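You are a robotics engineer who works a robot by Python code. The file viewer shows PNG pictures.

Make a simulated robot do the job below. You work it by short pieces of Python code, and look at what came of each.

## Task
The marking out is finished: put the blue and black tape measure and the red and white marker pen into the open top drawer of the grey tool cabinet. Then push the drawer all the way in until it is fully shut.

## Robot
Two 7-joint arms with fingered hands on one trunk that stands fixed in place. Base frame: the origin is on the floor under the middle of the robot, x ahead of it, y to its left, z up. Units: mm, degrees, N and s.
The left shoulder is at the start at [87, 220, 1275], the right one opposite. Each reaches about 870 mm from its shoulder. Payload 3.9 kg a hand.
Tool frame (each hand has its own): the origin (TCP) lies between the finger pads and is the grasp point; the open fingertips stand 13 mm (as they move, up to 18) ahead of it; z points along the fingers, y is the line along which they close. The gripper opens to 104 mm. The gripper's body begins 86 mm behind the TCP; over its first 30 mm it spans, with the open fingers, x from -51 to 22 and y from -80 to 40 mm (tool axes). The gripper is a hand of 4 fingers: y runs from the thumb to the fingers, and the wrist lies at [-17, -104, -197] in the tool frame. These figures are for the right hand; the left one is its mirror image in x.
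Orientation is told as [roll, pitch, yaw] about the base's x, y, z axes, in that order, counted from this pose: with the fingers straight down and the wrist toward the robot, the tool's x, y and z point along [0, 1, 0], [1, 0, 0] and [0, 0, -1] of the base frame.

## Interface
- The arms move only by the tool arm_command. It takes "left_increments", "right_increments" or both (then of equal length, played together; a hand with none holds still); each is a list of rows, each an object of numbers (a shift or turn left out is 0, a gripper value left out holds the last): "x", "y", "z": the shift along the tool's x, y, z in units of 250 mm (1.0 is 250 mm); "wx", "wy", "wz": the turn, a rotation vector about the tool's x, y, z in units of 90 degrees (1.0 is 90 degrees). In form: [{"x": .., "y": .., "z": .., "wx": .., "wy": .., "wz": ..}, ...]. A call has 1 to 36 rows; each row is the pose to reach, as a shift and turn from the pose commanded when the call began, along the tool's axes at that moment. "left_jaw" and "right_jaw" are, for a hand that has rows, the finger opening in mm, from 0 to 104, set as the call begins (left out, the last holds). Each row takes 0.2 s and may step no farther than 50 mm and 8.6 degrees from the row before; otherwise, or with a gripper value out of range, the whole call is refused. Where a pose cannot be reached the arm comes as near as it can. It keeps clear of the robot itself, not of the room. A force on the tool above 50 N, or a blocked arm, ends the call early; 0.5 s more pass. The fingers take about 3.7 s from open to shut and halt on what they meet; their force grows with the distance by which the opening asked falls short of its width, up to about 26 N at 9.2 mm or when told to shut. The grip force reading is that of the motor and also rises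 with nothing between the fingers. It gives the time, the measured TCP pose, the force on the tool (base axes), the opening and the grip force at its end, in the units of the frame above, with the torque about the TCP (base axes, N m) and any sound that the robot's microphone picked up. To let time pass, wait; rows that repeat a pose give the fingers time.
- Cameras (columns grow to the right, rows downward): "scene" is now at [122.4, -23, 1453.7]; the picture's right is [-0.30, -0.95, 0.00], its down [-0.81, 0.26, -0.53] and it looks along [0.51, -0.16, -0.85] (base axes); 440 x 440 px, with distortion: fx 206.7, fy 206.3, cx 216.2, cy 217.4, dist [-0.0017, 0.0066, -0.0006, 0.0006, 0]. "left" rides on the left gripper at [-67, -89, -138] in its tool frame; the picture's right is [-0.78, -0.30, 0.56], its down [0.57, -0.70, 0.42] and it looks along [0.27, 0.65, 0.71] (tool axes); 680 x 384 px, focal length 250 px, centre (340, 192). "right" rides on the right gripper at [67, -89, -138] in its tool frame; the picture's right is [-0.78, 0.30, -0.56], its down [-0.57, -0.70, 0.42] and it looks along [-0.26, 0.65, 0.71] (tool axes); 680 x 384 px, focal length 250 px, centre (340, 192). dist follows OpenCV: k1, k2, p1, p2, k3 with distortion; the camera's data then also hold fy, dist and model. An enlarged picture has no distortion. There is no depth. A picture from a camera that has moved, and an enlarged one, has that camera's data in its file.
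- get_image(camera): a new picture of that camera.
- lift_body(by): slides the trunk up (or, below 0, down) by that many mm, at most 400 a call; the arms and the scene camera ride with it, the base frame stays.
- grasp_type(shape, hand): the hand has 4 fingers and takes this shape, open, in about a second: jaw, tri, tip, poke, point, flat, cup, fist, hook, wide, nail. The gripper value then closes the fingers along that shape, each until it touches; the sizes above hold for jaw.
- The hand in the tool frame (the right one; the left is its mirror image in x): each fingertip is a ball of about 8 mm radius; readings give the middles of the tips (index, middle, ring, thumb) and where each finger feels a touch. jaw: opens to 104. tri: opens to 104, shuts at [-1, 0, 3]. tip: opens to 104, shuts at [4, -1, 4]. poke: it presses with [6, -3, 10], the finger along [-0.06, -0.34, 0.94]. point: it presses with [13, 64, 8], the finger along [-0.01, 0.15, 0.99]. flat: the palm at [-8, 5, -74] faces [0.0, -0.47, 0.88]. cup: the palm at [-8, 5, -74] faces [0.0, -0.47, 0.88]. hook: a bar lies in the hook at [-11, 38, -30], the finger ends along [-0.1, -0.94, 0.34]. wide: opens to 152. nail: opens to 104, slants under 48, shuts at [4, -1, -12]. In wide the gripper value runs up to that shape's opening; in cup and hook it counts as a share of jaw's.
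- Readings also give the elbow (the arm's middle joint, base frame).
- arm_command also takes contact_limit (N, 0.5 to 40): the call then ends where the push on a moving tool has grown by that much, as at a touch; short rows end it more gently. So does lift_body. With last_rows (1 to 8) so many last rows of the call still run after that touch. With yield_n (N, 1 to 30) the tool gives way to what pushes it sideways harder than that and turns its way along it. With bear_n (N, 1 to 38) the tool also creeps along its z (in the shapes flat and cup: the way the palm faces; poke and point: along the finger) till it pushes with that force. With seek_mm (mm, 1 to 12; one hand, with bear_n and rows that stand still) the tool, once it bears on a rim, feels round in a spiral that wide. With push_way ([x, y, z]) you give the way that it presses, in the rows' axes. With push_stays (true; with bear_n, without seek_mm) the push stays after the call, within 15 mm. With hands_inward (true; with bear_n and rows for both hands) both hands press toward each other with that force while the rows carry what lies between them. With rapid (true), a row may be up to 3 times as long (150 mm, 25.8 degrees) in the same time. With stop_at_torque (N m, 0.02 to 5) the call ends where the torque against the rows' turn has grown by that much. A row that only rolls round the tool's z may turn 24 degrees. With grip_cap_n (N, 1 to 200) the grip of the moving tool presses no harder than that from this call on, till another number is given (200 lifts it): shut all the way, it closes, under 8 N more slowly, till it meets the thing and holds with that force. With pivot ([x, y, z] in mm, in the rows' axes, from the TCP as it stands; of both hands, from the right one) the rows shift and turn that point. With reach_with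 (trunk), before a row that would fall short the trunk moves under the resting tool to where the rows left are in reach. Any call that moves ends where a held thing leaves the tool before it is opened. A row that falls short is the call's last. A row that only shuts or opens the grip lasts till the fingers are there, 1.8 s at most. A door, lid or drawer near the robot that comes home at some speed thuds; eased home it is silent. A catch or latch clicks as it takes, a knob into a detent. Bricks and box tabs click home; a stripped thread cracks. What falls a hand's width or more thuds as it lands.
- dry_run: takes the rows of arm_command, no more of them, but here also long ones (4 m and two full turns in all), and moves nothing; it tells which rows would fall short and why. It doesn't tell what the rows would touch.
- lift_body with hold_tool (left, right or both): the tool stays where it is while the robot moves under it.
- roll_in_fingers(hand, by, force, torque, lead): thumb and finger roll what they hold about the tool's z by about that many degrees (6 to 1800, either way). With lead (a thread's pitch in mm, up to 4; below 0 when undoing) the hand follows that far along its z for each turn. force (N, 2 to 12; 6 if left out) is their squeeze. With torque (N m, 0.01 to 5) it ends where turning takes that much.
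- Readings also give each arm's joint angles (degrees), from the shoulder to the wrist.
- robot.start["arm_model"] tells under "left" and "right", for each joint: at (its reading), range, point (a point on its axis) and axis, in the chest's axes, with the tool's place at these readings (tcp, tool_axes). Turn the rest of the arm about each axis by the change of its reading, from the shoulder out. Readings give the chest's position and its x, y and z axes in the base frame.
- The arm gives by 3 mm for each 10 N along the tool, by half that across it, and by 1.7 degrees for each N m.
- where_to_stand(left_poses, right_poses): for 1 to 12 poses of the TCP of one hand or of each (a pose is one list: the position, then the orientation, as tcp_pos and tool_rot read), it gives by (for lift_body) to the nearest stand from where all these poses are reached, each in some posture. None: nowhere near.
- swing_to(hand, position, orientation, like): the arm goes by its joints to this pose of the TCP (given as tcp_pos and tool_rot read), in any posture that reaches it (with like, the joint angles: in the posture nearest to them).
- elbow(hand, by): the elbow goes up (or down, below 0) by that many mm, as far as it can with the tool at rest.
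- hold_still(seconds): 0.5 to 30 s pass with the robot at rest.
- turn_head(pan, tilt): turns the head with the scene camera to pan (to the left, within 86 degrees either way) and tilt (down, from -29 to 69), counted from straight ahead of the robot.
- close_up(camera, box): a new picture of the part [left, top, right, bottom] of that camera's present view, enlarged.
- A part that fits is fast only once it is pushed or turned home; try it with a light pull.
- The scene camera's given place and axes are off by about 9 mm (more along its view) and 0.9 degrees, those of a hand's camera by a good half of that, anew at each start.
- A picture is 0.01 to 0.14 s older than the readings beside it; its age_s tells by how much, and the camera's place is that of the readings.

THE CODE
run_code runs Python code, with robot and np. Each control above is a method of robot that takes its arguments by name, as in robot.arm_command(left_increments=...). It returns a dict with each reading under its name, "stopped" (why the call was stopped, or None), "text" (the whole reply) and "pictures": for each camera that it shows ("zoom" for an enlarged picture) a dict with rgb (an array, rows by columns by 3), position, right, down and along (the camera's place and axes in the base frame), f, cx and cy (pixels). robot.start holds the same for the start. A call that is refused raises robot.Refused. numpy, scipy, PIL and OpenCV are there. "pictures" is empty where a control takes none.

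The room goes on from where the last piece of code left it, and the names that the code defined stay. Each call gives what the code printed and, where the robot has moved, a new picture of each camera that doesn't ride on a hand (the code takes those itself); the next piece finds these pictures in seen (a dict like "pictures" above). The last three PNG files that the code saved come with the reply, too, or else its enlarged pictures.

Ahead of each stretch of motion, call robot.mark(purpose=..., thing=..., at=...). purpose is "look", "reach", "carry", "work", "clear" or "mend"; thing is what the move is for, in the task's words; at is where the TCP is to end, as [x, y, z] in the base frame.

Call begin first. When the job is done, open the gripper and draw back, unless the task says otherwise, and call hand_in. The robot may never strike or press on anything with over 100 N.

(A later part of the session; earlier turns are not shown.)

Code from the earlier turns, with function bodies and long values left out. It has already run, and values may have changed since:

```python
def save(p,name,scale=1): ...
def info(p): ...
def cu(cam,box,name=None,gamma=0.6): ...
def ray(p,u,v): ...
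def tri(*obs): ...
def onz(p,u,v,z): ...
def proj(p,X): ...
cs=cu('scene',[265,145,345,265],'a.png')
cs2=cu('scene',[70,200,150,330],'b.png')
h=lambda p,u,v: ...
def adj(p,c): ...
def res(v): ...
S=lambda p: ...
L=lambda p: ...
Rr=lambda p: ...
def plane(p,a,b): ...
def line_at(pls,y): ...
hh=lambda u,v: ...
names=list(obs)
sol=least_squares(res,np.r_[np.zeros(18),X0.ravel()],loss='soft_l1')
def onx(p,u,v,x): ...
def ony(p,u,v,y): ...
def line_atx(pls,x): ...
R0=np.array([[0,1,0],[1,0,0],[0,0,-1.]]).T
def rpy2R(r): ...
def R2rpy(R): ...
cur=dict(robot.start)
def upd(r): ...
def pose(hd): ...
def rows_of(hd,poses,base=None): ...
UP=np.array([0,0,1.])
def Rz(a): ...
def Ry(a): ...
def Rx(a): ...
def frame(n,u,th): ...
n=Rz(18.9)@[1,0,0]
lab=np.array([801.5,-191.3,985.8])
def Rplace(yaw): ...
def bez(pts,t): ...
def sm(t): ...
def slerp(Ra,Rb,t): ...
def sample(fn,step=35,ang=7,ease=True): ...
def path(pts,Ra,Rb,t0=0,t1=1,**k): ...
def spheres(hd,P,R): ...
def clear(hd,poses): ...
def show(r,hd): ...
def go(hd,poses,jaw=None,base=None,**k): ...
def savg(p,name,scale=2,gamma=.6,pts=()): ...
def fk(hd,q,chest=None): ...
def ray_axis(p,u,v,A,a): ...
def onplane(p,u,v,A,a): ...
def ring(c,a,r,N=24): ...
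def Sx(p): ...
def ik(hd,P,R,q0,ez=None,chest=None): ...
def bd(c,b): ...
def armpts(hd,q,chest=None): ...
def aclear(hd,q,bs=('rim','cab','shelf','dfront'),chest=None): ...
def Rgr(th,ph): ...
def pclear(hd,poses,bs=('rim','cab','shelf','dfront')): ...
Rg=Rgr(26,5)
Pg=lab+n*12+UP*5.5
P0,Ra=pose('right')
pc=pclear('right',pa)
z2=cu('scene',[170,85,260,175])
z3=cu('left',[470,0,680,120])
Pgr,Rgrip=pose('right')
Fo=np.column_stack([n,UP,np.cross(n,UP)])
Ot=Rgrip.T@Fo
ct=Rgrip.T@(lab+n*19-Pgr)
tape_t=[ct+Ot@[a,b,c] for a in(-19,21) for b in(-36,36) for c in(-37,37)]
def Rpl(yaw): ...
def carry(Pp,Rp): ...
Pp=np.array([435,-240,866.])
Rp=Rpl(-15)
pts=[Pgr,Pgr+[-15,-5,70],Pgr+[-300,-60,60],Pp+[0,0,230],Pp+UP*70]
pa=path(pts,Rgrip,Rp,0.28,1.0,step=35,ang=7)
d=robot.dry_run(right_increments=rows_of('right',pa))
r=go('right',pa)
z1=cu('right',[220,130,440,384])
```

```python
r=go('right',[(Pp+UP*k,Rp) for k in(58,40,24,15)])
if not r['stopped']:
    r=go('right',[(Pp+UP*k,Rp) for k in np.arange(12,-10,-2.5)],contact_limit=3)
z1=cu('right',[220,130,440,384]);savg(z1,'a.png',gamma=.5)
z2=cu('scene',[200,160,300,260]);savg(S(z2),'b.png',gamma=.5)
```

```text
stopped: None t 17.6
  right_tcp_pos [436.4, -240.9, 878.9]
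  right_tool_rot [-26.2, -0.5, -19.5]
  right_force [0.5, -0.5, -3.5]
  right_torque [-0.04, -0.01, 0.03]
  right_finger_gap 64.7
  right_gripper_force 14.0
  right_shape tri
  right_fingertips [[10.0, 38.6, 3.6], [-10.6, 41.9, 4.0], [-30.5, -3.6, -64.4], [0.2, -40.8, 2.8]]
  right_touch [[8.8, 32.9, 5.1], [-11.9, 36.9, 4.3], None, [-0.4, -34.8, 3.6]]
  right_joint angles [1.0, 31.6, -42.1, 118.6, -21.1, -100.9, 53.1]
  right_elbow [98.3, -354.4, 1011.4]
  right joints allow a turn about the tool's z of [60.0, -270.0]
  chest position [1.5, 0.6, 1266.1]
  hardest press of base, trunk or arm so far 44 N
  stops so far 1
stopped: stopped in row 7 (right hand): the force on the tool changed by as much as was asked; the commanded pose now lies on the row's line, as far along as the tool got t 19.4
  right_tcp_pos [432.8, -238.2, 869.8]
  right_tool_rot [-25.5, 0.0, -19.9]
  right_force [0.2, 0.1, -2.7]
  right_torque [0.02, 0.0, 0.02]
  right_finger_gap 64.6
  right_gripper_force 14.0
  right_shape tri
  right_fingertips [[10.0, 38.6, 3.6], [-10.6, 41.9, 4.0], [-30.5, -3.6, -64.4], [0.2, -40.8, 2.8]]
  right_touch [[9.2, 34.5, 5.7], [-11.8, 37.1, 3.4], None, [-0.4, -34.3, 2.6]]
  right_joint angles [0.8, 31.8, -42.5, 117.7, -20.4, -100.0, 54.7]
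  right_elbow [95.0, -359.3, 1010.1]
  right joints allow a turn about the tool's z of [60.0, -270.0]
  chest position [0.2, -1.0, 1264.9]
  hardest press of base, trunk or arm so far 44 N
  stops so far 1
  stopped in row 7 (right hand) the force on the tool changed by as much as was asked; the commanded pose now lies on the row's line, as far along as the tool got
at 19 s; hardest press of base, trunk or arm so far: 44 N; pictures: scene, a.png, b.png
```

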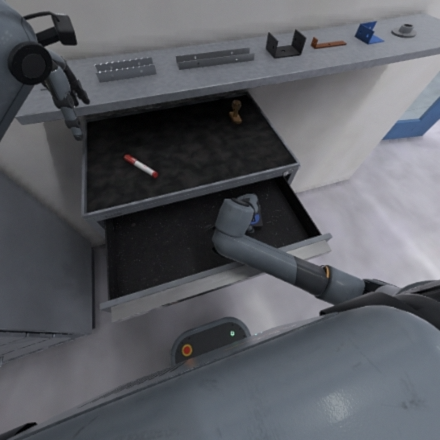

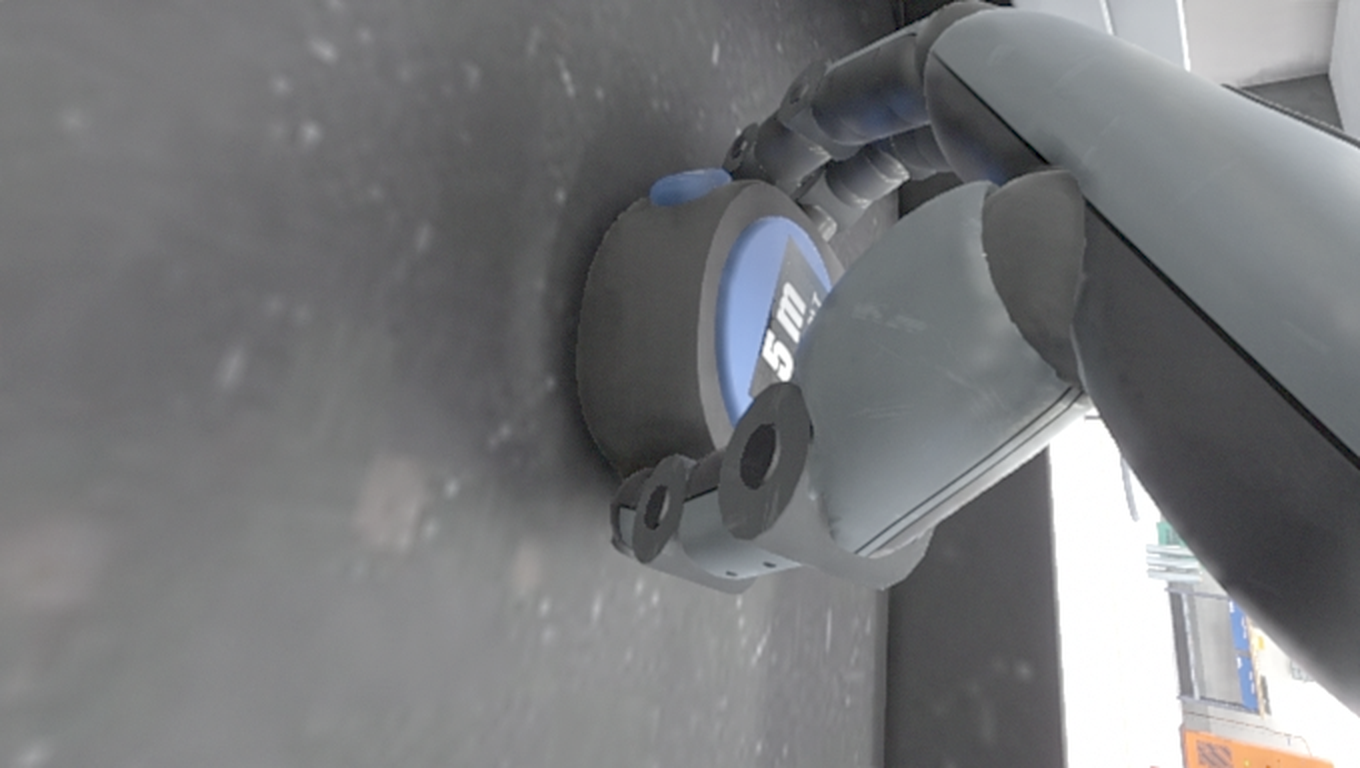

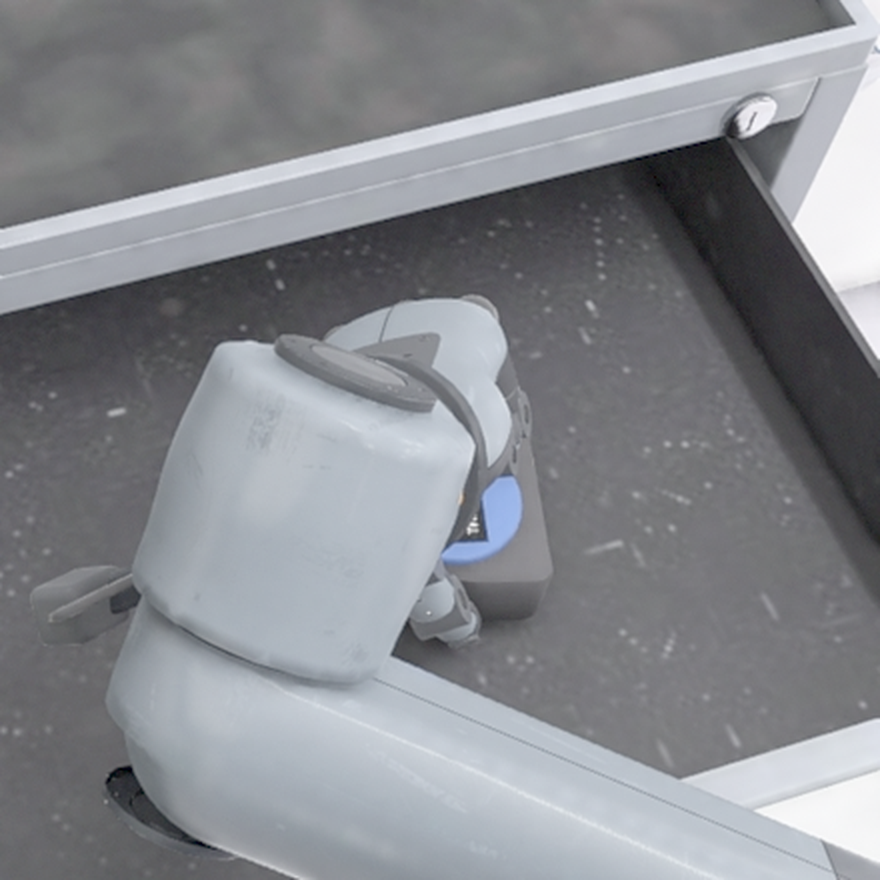

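```python
P,R=pose('right')
r=go('right',[(P-UP*k,R) for k in(1,2,3,3.7,4.4)],contact_limit=3)
if cur['right_force'][2]>-1.5 or r['stopped']:
    robot.mark(purpose='clear',thing='blue and black tape measure',at=[400,-260,1010])
    r=robot.arm_command(right_increments=[{}],right_jaw=92);show(r,'right')
print('lip',onx(S(cs),316,387,244.5),onx(S(cs),308,397,244.5),onx(S(cs2),240,418,244.5))
z1=cu('right',[220,130,440,384]);savg(z1,'a.png',gamma=.5)
```

```text
stopped: stopped in row 3 (right hand): the force on the tool changed by as much as was asked; the commanded pose now lies on the row's line, as far along as the tool got t 20.6
  right_tcp_pos [433.1, -237.7, 869.8]
  right_tool_rot [-25.5, 0.0, -19.9]
  right_force [-0.2, -0.3, -1.7]
  right_torque [0.04, -0.08, -0.02]
  right_finger_gap 64.6
  right_gripper_force 14.2
  right_shape tri
  right_fingertips [[10.0, 38.6, 3.6], [-11.1, 42.3, 5.2], [-30.5, -3.6, -64.4], [0.2, -40.8, 2.8]]
  right_touch [[9.2, 35.5, 5.9], [-11.8, 37.2, 4.4], None, [0.2, -34.6, 2.3]]
  right_joint angles [0.9, 31.8, -42.6, 117.6, -20.5, -100.0, 54.7]
  right_elbow [95.8, -357.0, 1008.0]
  right joints allow a turn about the tool's z of [60.0, -270.0]
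  chest position [0.2, -1.0, 1264.9]
  hardest press of base, trunk or arm so far 44 N
  stops so far 1
  stopped in row 3 (right hand) the force on the tool changed by as much as was asked; the commanded pose now lies on the row's line, as far along as the tool got
stopped: None t 21.9
  right_tcp_pos [433.2, -237.7, 869.6]
  right_tool_rot [-25.5, 0.1, -20.0]
  right_force [0.2, -0.6, -0.7]
  right_mean force [-0.11, 0.13, -0.29]
  right_torque [0.0, 0.01, -0.01]
  right_finger_gap 91.9
  right_gripper_force 0.1
  right_shape tri
  right_fingertips [[12.4, 52.9, 3.8], [-11.4, 53.1, 4.2], [-30.0, -6.6, -55.0], [-0.2, -55.0, 3.7]]
  right_joint angles [0.9, 31.7, -42.5, 117.5, -20.4, -100.0, 54.6]
  right_elbow [95.8, -357.0, 1008.0]
  right joints allow a turn about the tool's z of [60.0, -270.0]
  chest position [0.1, -0.9, 1264.9]
  hardest press of base, trunk or arm so far 44 N
  stops so far 1
lip [ 244.5 -404.5  902.1] [ 244.5 -411.7  875.4] [244.5 206.8 867.9]
at 22 s; hardest press of base, trunk or arm so far: 44 N; pictures: scene, a.png
```

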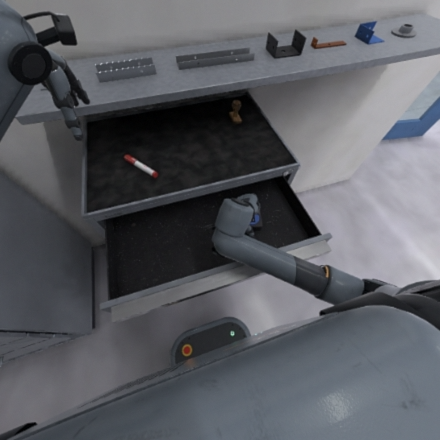

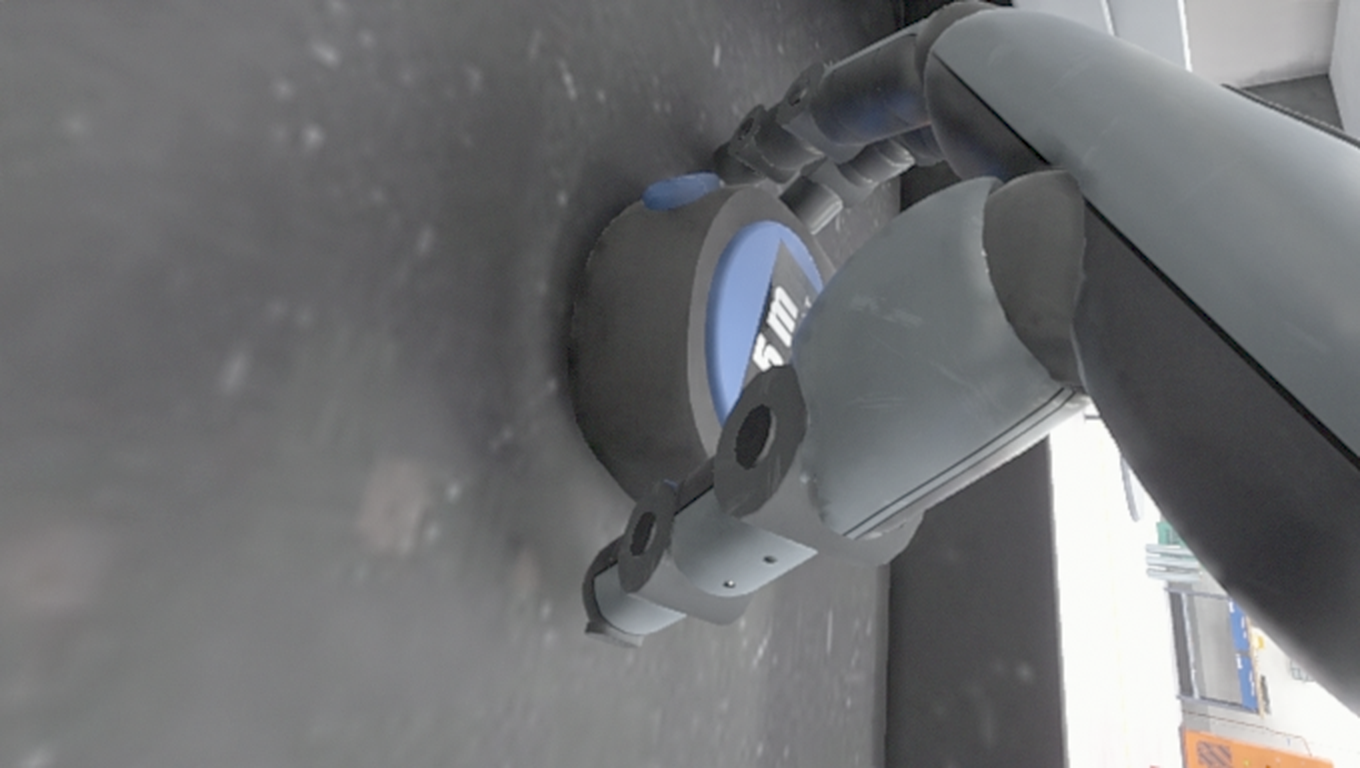

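```python
P,R=pose('right')
def Rpush(psi,al,be=0):return Ry(-al)@Rx(be)@Rz(psi)@R0
for y in(-150,-220,-290):
  for psi in(30,55,80):
    for al in(10,30):
        R_=Rpush(psi,al)
        ps_=[(P+UP*80,R),([360,-270,1000],slerp(R,R_,.6)),([225,y,960],R_),([218,y,888],R_),([480,y,888],R_)]
        t=robot.dry_run(right_increments=rows_of('right',ps_))['text'].split('\n')[0]
        print(y,psi,al,t[:170])
```

```text
-150 30 10 right hand would fall short: row 2, 3, 4, 5 (row 2: the arm would meet the robot's body; short by 35.0 mm and 12.0 degrees; another posture of the arm reaches the last po
-150 30 30 right hand would fall short: row 2, 3, 4, 5 (row 2: joint 4 at its end (1 is at the shoulder); short by 43.0 mm and 17.0 degrees; another posture of the arm reaches the l
-150 55 10 right hand would fall short: row 2, 3, 4, 5 (row 2: joint 4 at its end (1 is at the shoulder); short by 38.0 mm and 19.0 degrees; another posture of the arm reaches the l
-150 55 30 right hand would fall short: row 2, 3, 4, 5 (row 2: the arm would meet the robot's body; short by 44.0 mm and 22.0 degrees; another posture of the arm reaches the last po
-150 80 10 right hand would fall short: row 2, 3, 4, 5 (row 2: the arm would meet the robot's body; short by 41.0 mm and 27.0 degrees; another posture of the arm reaches the last po
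-150 80 30 right hand would fall short: row 2, 3, 4, 5 (row 2: the arm would meet the robot's body; short by 44.0 mm and 29.0 degrees; another posture of the arm reaches the last po
-220 30 10 right hand would fall short: row 2, 3, 4, 5 (row 2: the arm would meet the robot's body; short by 35.0 mm and 12.0 degrees; another posture of the arm reaches the last po
-220 30 30 right hand would fall short: row 2, 3, 4, 5 (row 2: joint 4 at its end (1 is at the shoulder); short by 43.0 mm and 17.0 degrees; another posture of the arm reaches the l
-220 55 10 right hand would fall short: row 2, 3, 4, 5 (row 2: joint 4 at its end (1 is at the shoulder); short by 38.0 mm and 19.0 degrees; another posture of the arm reaches the l
-220 55 30 right hand would fall short: row 2, 3, 4, 5 (row 2: the arm would meet the robot's body; short by 44.0 mm and 22.0 degrees; another posture of the arm reaches the last po
-220 80 10 right hand would fall short: row 2, 3, 4, 5 (row 2: the arm would meet the robot's body; short by 41.0 mm and 27.0 degrees; another posture of the arm reaches the last po
-220 80 30 right hand would fall short: row 2, 3, 4, 5 (row 2: the arm would meet the robot's body; short by 44.0 mm and 29.0 degrees; another posture of the arm reaches the last po
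-290 30 10 right hand would fall short: row 2, 3, 4, 5 (row 2: the arm would meet the robot's body; short by 35.0 mm and 12.0 degrees; another posture of the arm reaches the last po
-290 30 30 right hand would fall short: row 2, 3, 4, 5 (row 2: joint 4 at its end (1 is at the shoulder); short by 43.0 mm and 17.0 degrees; another posture of the arm reaches the l
-290 55 10 right hand would fall short: row 2, 3, 4, 5 (row 2: joint 4 at its end (1 is at the shoulder); short by 38.0 mm and 19.0 degrees; another posture of the arm reaches the l
-290 55 30 right hand would fall short: row 2, 3, 4, 5 (row 2: the arm would meet the robot's body; short by 44.0 mm and 22.0 degrees; another posture of the arm reaches the last po
-290 80 10 right hand would fall short: row 2, 3, 4, 5 (row 2: the arm would meet the robot's body; short by 41.0 mm and 27.0 degrees; another posture of the arm reaches the last po
-290 80 30 right hand would fall short: row 2, 3, 4, 5 (row 2: the arm would meet the robot's body; short by 44.0 mm and 29.0 degrees; another posture of the arm reaches the last po
at 22 s; hardest press of base, trunk or arm so far: 44 N; pictures: scene
```

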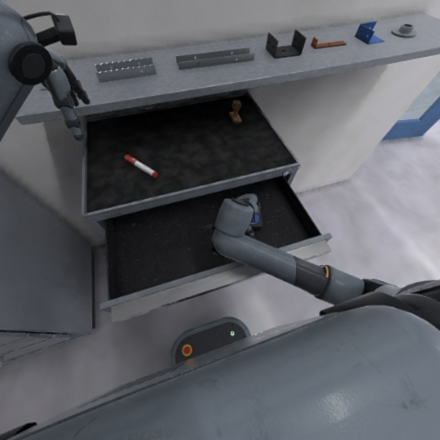

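```python
def ps6(p,R):return [float(x) for x in list(p)+list(R2rpy(R))]
Rpen=Rz(-53)@R0;Ppen=np.array([684,67,955.])
for y in(-150,-220,-290):
  for psi in(30,55,80):
    for al in(5,25):
        R_=Rpush(psi,al)
        t=robot.where_to_stand(right_poses=[ps6([222,y,945],R_),ps6([218,y,888],R_),ps6([480,y,888],R_)])['text']
        q,e=ik('right',np.array([218,y,888.]),R_,np.array([-20,30,-20,115,10,-60,30.]),chest=[0,0,1405])
        print(y,psi,al,t[:100].replace('\n',' '),q.round(),round(e))
for dz in(0,100,140,180):
    print(dz,ik('left',Ppen,Rpen,np.array(cur['left_joint angles']),chest=[0,0,1265+dz]))
```

```text
-150 30 5 by: 100.0 [-53.  33. -35. 124. -18. -22.  13.] 0
-150 30 25 by: 100.0 [-63.  17. -29. 115. -14.   8. -12.] 0
-150 55 5 by: 100.0 [-36.  56. -46. 127.  -1. -21.   4.] 0
-150 55 25 by: 100.0 [-53.  38. -35. 117. -19.   2.  -9.] 0
-150 80 5 by: 100.0 [-14.  71. -62. 130.  25. -22. -20.] 0
-150 80 25 by: 100.0 [-36.  60. -48. 121. -21.  -6.  -6.] 0
-220 30 5 by: 100.0 [-54.  42. -27. 125.  -5. -16.  11.] 0
-220 30 25 by: 100.0 [-62.  27. -23. 115.  -8.  12.  -6.] 0
-220 55 5 by: 100.0 [-39.  68. -40. 125.   3. -10.   8.] 0
-220 55 25 by: 100.0 [-55.  47. -28. 116. -13.   9.  -6.] 0
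-220 80 5 by: 0.0 [  0.  85. -78. 124.   5.  -2.   7.] 0
-220 80 25 by: 100.0 [-42.  67. -39. 118. -18.   5.  -5.] 0
-290 30 5 by: 0.0 [-56.  53. -21. 122.   3.  -8.  13.] 0
-290 30 25 by: 0.0 [-61.  36. -17. 112.  -4.  17.  -0.] 0
-290 55 5 by: 0.0 [-42.  77. -35. 119.   2.   3.  15.] 0
-290 55 25 by: 0.0 [-55.  54. -22. 111.  -9.  18.  -2.] 0
-290 80 5 by: 0.0 [-45.  41.  -3. 125.  72. -59. -87.] 0
-290 80 25 by: 0.0 [-47.  71. -31. 112. -15.  16.  -4.] 0
0 (array([ 48.52,  28.06, -37.08,  76.49,  60.01, -64.74, -15.7 ]), np.float64(0.00408945168134072))
100 (array([ 45.81,  22.75, -41.1 ,  63.94,  60.01, -53.79, -23.5 ]), np.float64(0.006105659768023708))
140 (array([ 45.93,  19.13, -41.65,  55.75,  61.24, -49.43, -28.7 ]), np.float64(0.008156271415006562))
180 (array([ 47.66,  13.88, -40.8 ,  43.64,  64.11, -44.99, -36.86]), np.float64(0.013861243600654553))
at 22 s; hardest press of base, trunk or arm so far: 44 N; pictures: scene
```

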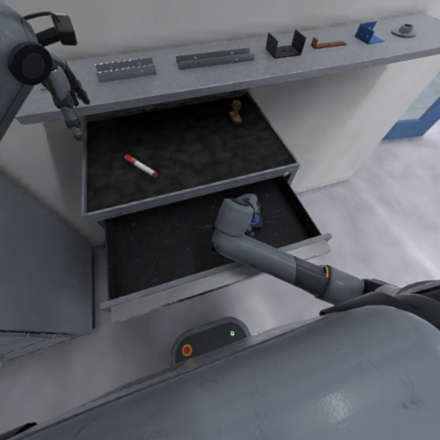

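```python
P,R=pose('right')
robot.mark(purpose='clear',thing='blue and black tape measure',at=(P+UP*140).round().tolist())
r=robot.lift_body(by=140,hold_tool='left');show(r,'right');show(r,'left')
z2=cu('scene',[180,170,300,290]);savg(S(z2),'b.png',gamma=.5)
```

```text
stopped: None t 24.4
  right_tcp_pos [433.9, -239.4, 1009.6]
  right_tool_rot [-25.5, 0.1, -20.0]
  right_force [0.0, -0.4, -0.6]
  right_torque [-0.01, 0.01, 0.03]
  right_finger_gap 91.8
  right_gripper_force 0.0
  right_shape tri
  right_fingertips [[12.4, 52.9, 3.8], [-11.4, 53.1, 4.2], [-29.2, -7.2, -54.3], [-0.2, -55.0, 3.7]]
  right_joint angles [0.9, 31.7, -42.6, 117.4, -20.5, -99.9, 54.7]
  right_elbow [96.2, -357.2, 1150.2]
  chest position [-0.0, 0.3, 1405.2]
  hardest press of base, trunk or arm so far 44 N
  stops so far 1
stopped: None t 24.4
  left_tcp_pos [593.5, 121.9, 1203.1]
  left_tool_rot [0.0, 0.0, 0.1]
  left_force [0.0, -0.3, 0.1]
  left_torque [0.0, -0.02, -0.02]
  left_finger_gap 103.5
  left_gripper_force 0.1
  left_shape jaw
  left_fingertips [[-12.0, 59.1, 3.2], [10.8, 59.7, 3.9], [34.8, 60.1, 0.9], [-0.2, -59.6, 0.0]]
  left_joint angles [40.8, 43.1, -38.5, 116.3, 31.7, -90.9, 56.6]
  left_elbow [275.8, 384.7, 1266.0]
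  chest position [-0.0, 0.3, 1405.2]
  hardest press of base, trunk or arm so far 44 N
  stops so far 1
at 24 s; hardest press of base, trunk or arm so far: 44 N; pictures: scene, b.png
```

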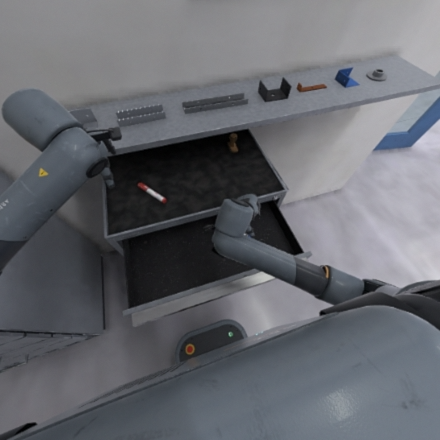

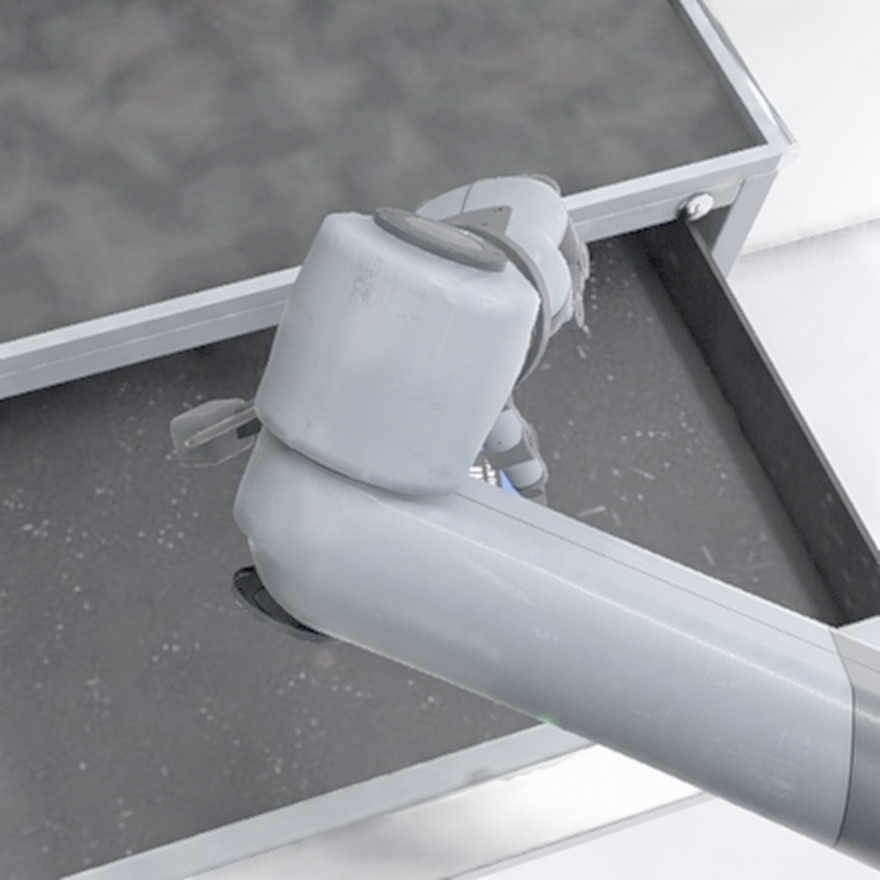

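```python
pc_=np.array([684,67,958.5]);pd_=Rz(37)@[1,0,0]
Rpen=Rz(-53)@R0
Ppen=pc_-Rpen@[-4,-1,0];Ppen[2]=950
P0,Ra=pose('left')
Ppre=Ppen+UP*42
pa=path([P0,P0+[-5,-15,-130],Ppre+[-45,10,45],Ppre],Ra,Rpen,0,0.85,step=35,ang=7)
full=pa+[(Ppen,Rpen)]
print(len(pa),pclear('left',full),clear('left',full))
for yaw,pp in[(-53,[415,70,842]),(-70,[415,70,842]),(-35,[420,70,842])]:
    R_=Rz(yaw)@R0;pp=np.array(pp,float)
    pb=path([Ppen,Ppen+[0,0,110],pp+[0,0,260],pp+[0,0,150],pp],Rpen,R_,.2,.8,step=50,ease=False)
    print(yaw,robot.dry_run(left_increments=rows_of('left',full+pb))['text'])
    c_=pclear('left',full+pb,bs=('rim','cab','shelf','dfront','dL'));print(c_,clear('left',pb[1:]))
    A=armpts('left',c_[1]);B=armpts('right',cur['right_joint angles'])
    print('arm-arm',min(np.linalg.norm(a[0]-b[0])-a[1]-b[1] for a in A for b in B))
```

```text
12 ({'rim': (117, 'cam', 12), 'cab': (123, 'cam', 12), 'shelf': (47, 'wrist', 12), 'dfront': (273, 'elb', 12)}, array([ 50.,  22., -52.,  54.,  71., -44., -28.]), np.float64(0.0)) {'shelf': (15, 'kn3', 9), 'cab': (-10, 'th', 12), 'dfront': (304, 'th', 5), 'stamp': (325, 'idx', 12), 'dR': (446, 'idx', 12), 'dL': (141, 'th', 12), 'rim': (88, 'th', 8)}
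-53 every row is in reach
left fingertips at the last pose, as now bent (base frame): [[441.0, 17.0, 839.0], [460.0, 30.0, 838.0], [479.0, 44.0, 842.0], [379.0, 119.0, 841.0]]
({'rim': (117, 'cam', 12), 'cab': (123, 'cam', 12), 'shelf': (47, 'wrist', 12), 'dfront': (50, 'cam', 22), 'dL': (93, 'wrist', 22)}, array([  8.,  39., -59., 100.,  24., -34.,   5.]), np.float64(0.0)) {'shelf': (38, 'kn3', 0), 'cab': (41, 'ring', 6), 'dfront': (49, 'cam', 8), 'stamp': (343, 'idx', 0), 'dR': (409, 'idxm', 8), 'dL': (63, 'palm', 8), 'rim': (38, 'ring', 6)}
arm-arm 182.04764710721264
-70 every row is in reach
left fingertips at the last pose, as now bent (base frame): [[424.0, 12.0, 839.0], [446.0, 19.0, 838.0], [469.0, 27.0, 842.0], [395.0, 128.0, 841.0]]
({'rim': (114, 'wrist', 22), 'cab': (118, 'wrist', 22), 'shelf': (47, 'wrist', 12), 'dfront': (53, 'cam', 22), 'dL': (84, 'cam', 22)}, array([ 16.,  42., -62.,  99.,  48., -35., -20.]), np.float64(0.0)) {'shelf': (38, 'kn3', 0), 'cab': (49, 'ring', 6), 'dfront': (52, 'cam', 8), 'stamp': (343, 'idx', 0), 'dR': (403, 'idx', 7), 'dL': (60, 'thm', 8), 'rim': (47, 'ring', 6)}
arm-arm 175.95503710567337
-35 every row is in reach
left fingertips at the last pose, as now bent (base frame): [[462.0, 27.0, 839.0], [476.0, 46.0, 838.0], [489.0, 65.0, 842.0], [371.0, 106.0, 841.0]]
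({'rim': (117, 'cam', 12), 'cab': (123, 'cam', 12), 'shelf': (47, 'wrist', 12), 'dfront': (50, 'cam', 22), 'dL': (100, 'wrist', 22)}, array([  2.,  34., -56.,  98.,   3., -38.,  30.]), np.float64(0.0)) {'shelf': (37, 'kn3', 0), 'cab': (33, 'ring', 7), 'dfront': (49, 'cam', 8), 'stamp': (343, 'idx', 0), 'dR': (419, 'idxm', 8), 'dL': (68, 'palm', 8), 'rim': (30, 'ring', 6)}
arm-arm 184.65579244403474
at 24 s; hardest press of base, trunk or arm so far: 44 N; pictures: scene
```

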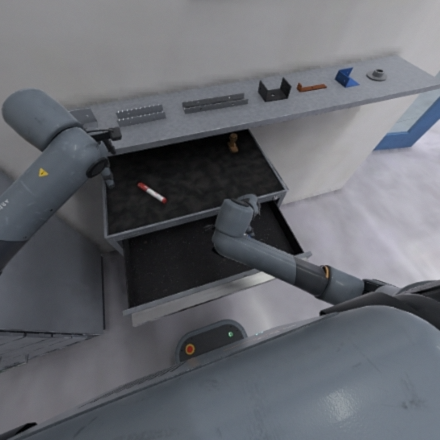

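```python
robot.mark(purpose='reach',thing='red and white marker pen',at=Ppen.round().tolist())
P0,Ra=pose('left')
Ppre=Ppen+[-8,0,38]
pa=path([P0,P0+[-5,-15,-130],Ppre+[-65,5,30],Ppre],Ra,Rpen,0,0.85,step=35,ang=7)
c=clear('left',pa);print(c);assert c['shelf'][0]>=22
show(robot.grasp_type(shape='nail',hand='left'),'left')
r=go('left',pa,jaw=34)
P,R=pose('left');tips=[P+R@t for t in np.array(cur['left_fingertips'])]
XA=sol.x[18:].reshape(-1,3);penpts=[XA[names.index(k)] for k in('penend','logo','clip','clip2')]
y1=cu('left',[260,130,500,384]);savg(y1,'a.png',pts=penpts+tips)
y2=cu('scene',[115,150,195,230]);savg(S(y2),'b.png',pts=penpts+tips)
```

```text
{'shelf': (28, 'kn3', 10), 'cab': (25, 'mid', 11), 'dfront': (292, 'th', 5), 'stamp': (327, 'idx', 11), 'dR': (446, 'idx', 9), 'dL': (140, 'th', 9), 'rim': (72, 'th', 8)}
stopped: None t 25.3
  left_tcp_pos [593.8, 121.9, 1203.6]
  left_tool_rot [0.0, 0.0, 0.1]
  left_force [-0.2, -0.8, 0.1]
  left_torque [-0.04, -0.02, -0.02]
  left_finger_gap 98.3
  left_gripper_force 0.0
  left_shape nail
  left_fingertips [[-12.1, 57.9, 3.6], [11.8, -3.3, -41.0], [29.9, -8.3, -49.0], [-0.2, -59.6, 0.0]]
  left_joint angles [40.9, 43.1, -38.5, 116.4, 31.8, -91.0, 56.6]
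  left_elbow [275.6, 381.6, 1262.4]
  chest position [0.2, 0.3, 1404.7]
  hardest press of base, trunk or arm so far 44 N
  stops so far 1
stopped: None t 28.2
  left_tcp_pos [679.1, 69.1, 985.9]
  left_tool_rot [-0.2, 0.1, -53.0]
  left_force [-0.1, 0.5, -0.2]
  left_torque [0.04, 0.01, 0.02]
  left_finger_gap 34.1
  left_gripper_force 0.1
  left_shape nail
  left_fingertips [[-9.5, 24.0, -11.8], [11.4, -3.5, -46.4], [29.1, -7.1, -53.7], [-1.7, -26.1, -12.3]]
  left_joint angles [49.6, 28.7, -53.2, 65.4, 68.9, -47.0, -19.7]
  left_elbow [318.7, 304.6, 1253.5]
  left joints allow a turn about the tool's z of [30.0, -120.0]
  chest position [0.3, 0.3, 1404.7]
  hardest press of base, trunk or arm so far 44 N
  stops so far 1
at 28 s; hardest press of base, trunk or arm so far: 44 N; pictures: scene, a.png, b.png
```

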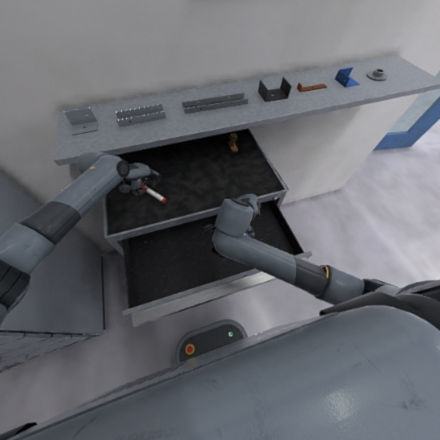

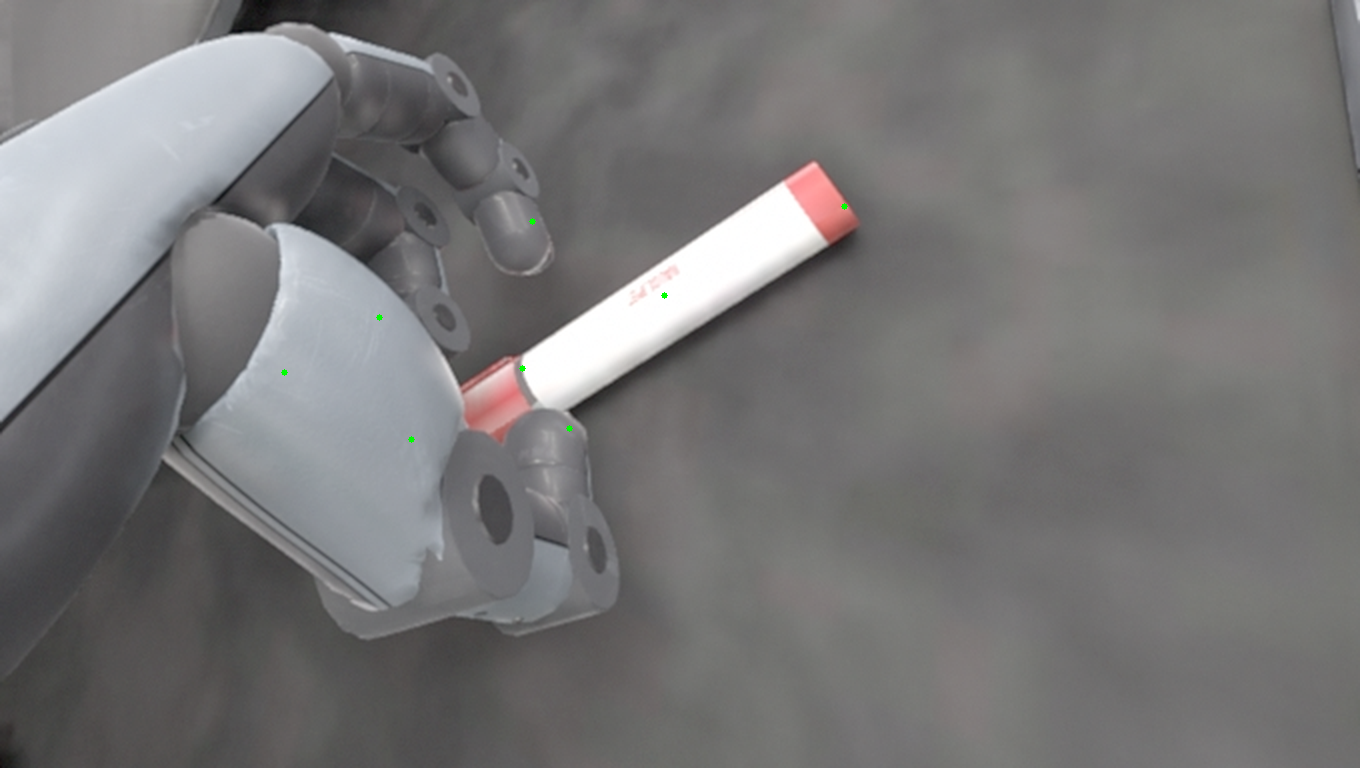

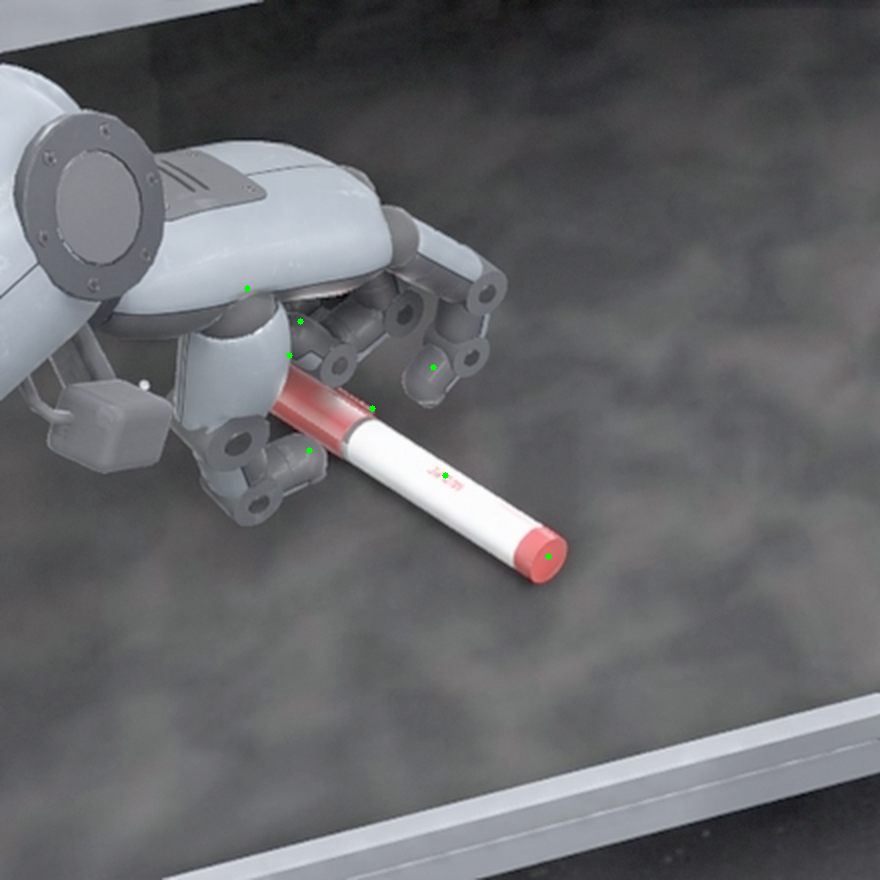

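```python
Ppen=pc_+Rpen@[0,1.5,0]-Rpen@[-5,-1,0];Ppen[2]=952
P0,Ra=pose('left')
pa=path([P0,Ppen+UP*24,Ppen],Ra,Rpen,step=8)
r=go('left',pa,contact_limit=4)
r=robot.arm_command(left_increments=[{}]*5,bear_n=3);show(r,'left')
y1=cu('left',[260,130,500,384]);savg(y1,'a.png')
y2=cu('scene',[115,150,195,230]);savg(S(y2),'b.png')
```

```text
stopped: None t 30.3
  left_tcp_pos [689.8, 67.8, 955.6]
  left_tool_rot [-0.2, -0.2, -53.0]
  left_force [0.8, -0.7, 1.9]
  left_torque [-0.08, -0.02, 0.02]
  left_finger_gap 34.4
  left_gripper_force 0.0
  left_shape nail
  left_fingertips [[-9.5, 24.0, -11.8], [11.4, -3.5, -46.4], [29.1, -7.1, -53.7], [-1.7, -26.1, -12.3]]
  left_touch [[-12.9, 19.1, -3.8], None, None, None]
  left_joint angles [51.1, 23.1, -53.1, 54.1, 72.1, -44.0, -27.2]
  left_elbow [323.9, 273.4, 1253.6]
  left joints allow a turn about the tool's z of [10.0, -110.0]
  chest position [-0.3, 0.1, 1404.8]
  hardest press of base, trunk or arm so far 44 N
  stops so far 1
stopped: None t 31.4
  left_tcp_pos [689.9, 67.9, 955.7]
  left_tool_rot [0.2, -0.3, -53.0]
  left_force [0.1, -0.2, 2.0]
  left_mean force [-0.31, -0.4, 3.27]
  left_torque [-0.07, 0.02, -0.01]
  left_finger_gap 34.4
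  left_gripper_force 0.1
  left_shape nail
  left_fingertips [[-9.5, 24.0, -11.8], [11.4, -3.5, -46.4], [29.1, -7.1, -53.7], [-1.7, -26.1, -12.3]]
  left_touch [[-12.8, 18.7, -3.6], None, None, None]
  left_joint angles [51.0, 23.2, -53.2, 54.4, 71.7, -43.7, -27.0]
  left_elbow [320.2, 276.2, 1251.8]
  left joints allow a turn about the tool's z of [10.0, -110.0]
  chest position [-0.8, 0.2, 1404.8]
  hardest press of base, trunk or arm so far 44 N
  stops so far 1
at 31 s; hardest press of base, trunk or arm so far: 44 N; pictures: scene, a.png, b.png
```

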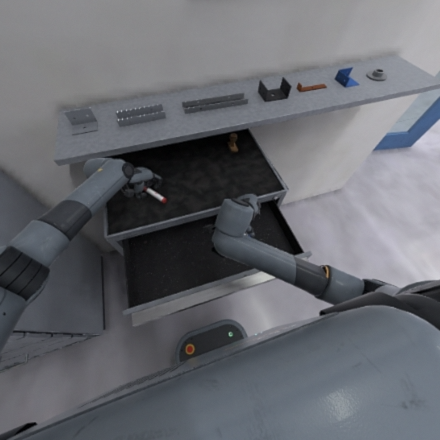

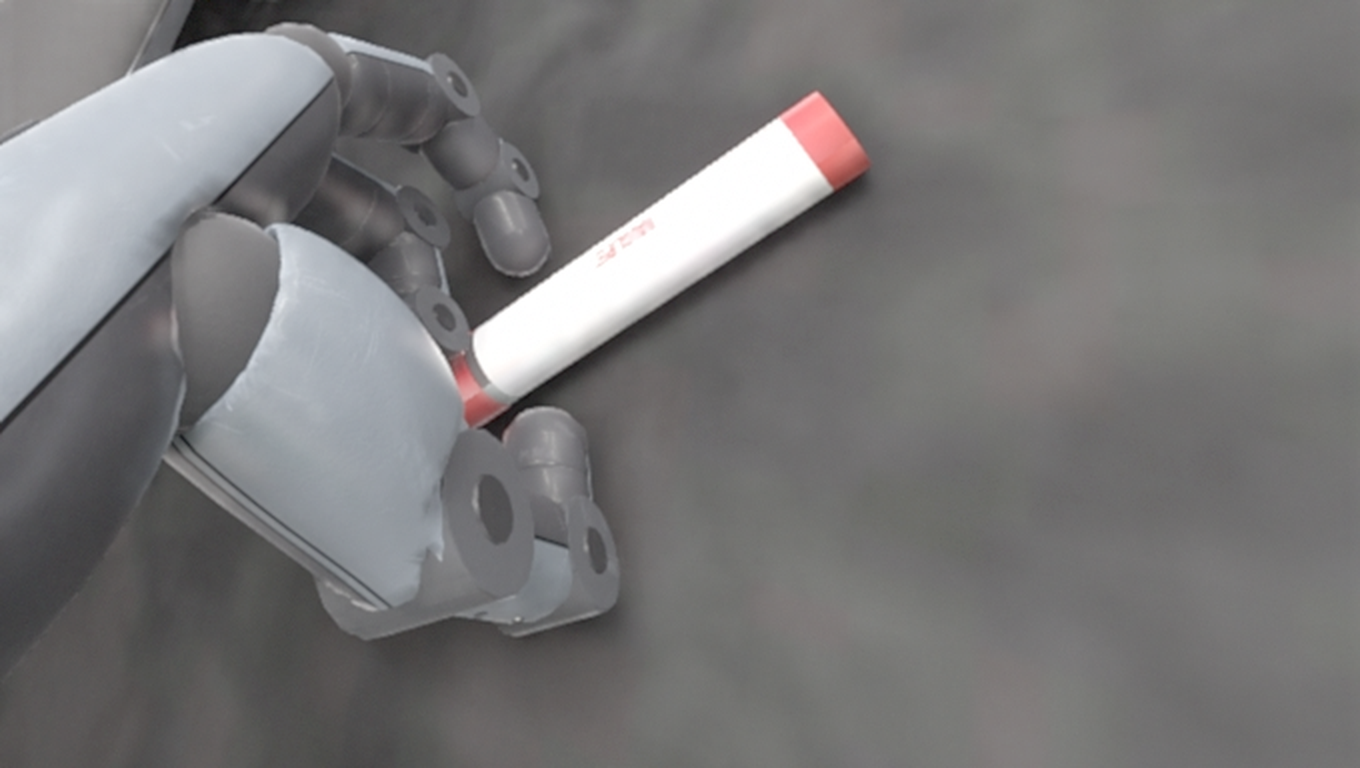

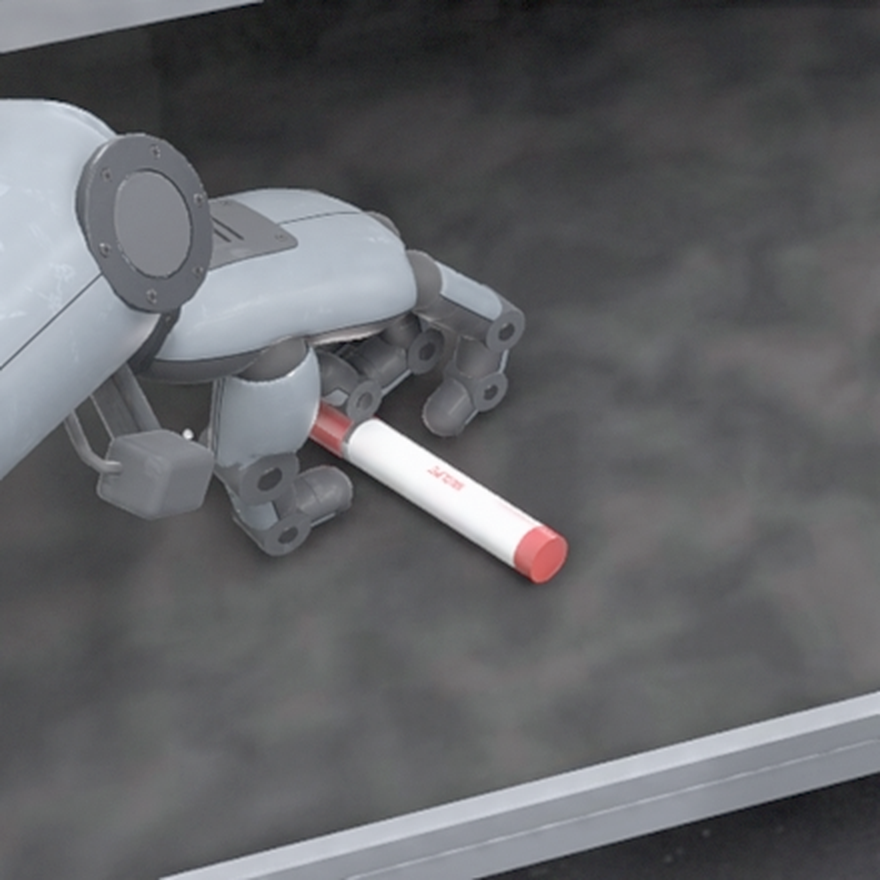

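```python
r=robot.arm_command(left_increments=[{}],left_jaw=0,grip_cap_n=6,bear_n=3);show(r,'left')
if cur['left_gripper_force']<4 or cur['left_finger_gap']>22:
    r=robot.arm_command(left_increments=[{}]*4,left_jaw=0,bear_n=3);show(r,'left')
Ppick,Rpick=pose('left')
Pdrop=np.array([420,60,Ppick[2]-110])
if cur['left_gripper_force']>=4 and 8<cur['left_finger_gap']<22:
    robot.mark(purpose='carry',thing='red and white marker pen',at=Pdrop.round().tolist())
    r=go('left',[(Ppick+[dx,0,k],Rpen) for dx,k in((0,5),(0,13),(-2,21),(-6,29))])
y1=cu('left',[260,130,500,384]);savg(y1,'a.png')
y2=cu('scene',[115,150,195,230]);savg(S(y2),'b.png')
```

```text
stopped: None t 33.1
  left_tcp_pos [690.9, 68.2, 954.9]
  left_tool_rot [0.3, 0.0, -53.0]
  left_force [0.1, -0.2, 2.7]
  left_torque [0.0, 0.04, -0.02]
  left_finger_gap 14.3
  left_gripper_force 5.8
  left_shape nail
  left_fingertips [[-8.2, 11.2, -12.7], [11.7, -3.8, -48.7], [30.4, -6.3, -57.3], [-1.3, -17.0, -14.9]]
  left_touch [[-7.7, 6.6, -11.2], None, None, [-2.6, -10.9, -12.2]]
  left_joint angles [51.0, 23.2, -53.3, 54.4, 71.7, -43.8, -26.9]
  left_elbow [320.2, 276.2, 1251.8]
  left joints allow a turn about the tool's z of [10.0, -110.0]
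  chest position [-0.3, 0.3, 1404.7]
  hardest press of base, trunk or arm so far 44 N
  stops so far 1
stopped: None t 34.6
  left_tcp_pos [685.0, 68.6, 983.1]
  left_tool_rot [-0.4, 0.0, -52.9]
  left_force [0.4, -0.5, -0.4]
  left_torque [0.0, -0.02, -0.03]
  left_finger_gap 13.0
  left_gripper_force 5.5
  left_shape nail
  left_fingertips [[-7.5, 11.5, -12.5], [11.2, -1.8, -57.6], [30.2, -4.7, -63.9], [0.0, -17.1, -13.5]]
  left_touch [[-8.8, 6.3, -12.2], None, None, [-1.5, -10.4, -12.9]]
  left_joint angles [50.1, 27.4, -52.5, 63.0, 69.4, -47.1, -21.3]
  left_elbow [317.1, 300.7, 1257.2]
  left joints allow a turn about the tool's z of [20.0, -120.0]
  chest position [-0.3, -0.3, 1404.3]
  hardest press of base, trunk or arm so far 44 N
  stops so far 1
at 35 s; hardest press of base, trunk or arm so far: 44 N; pictures: scene, a.png, b.png
```

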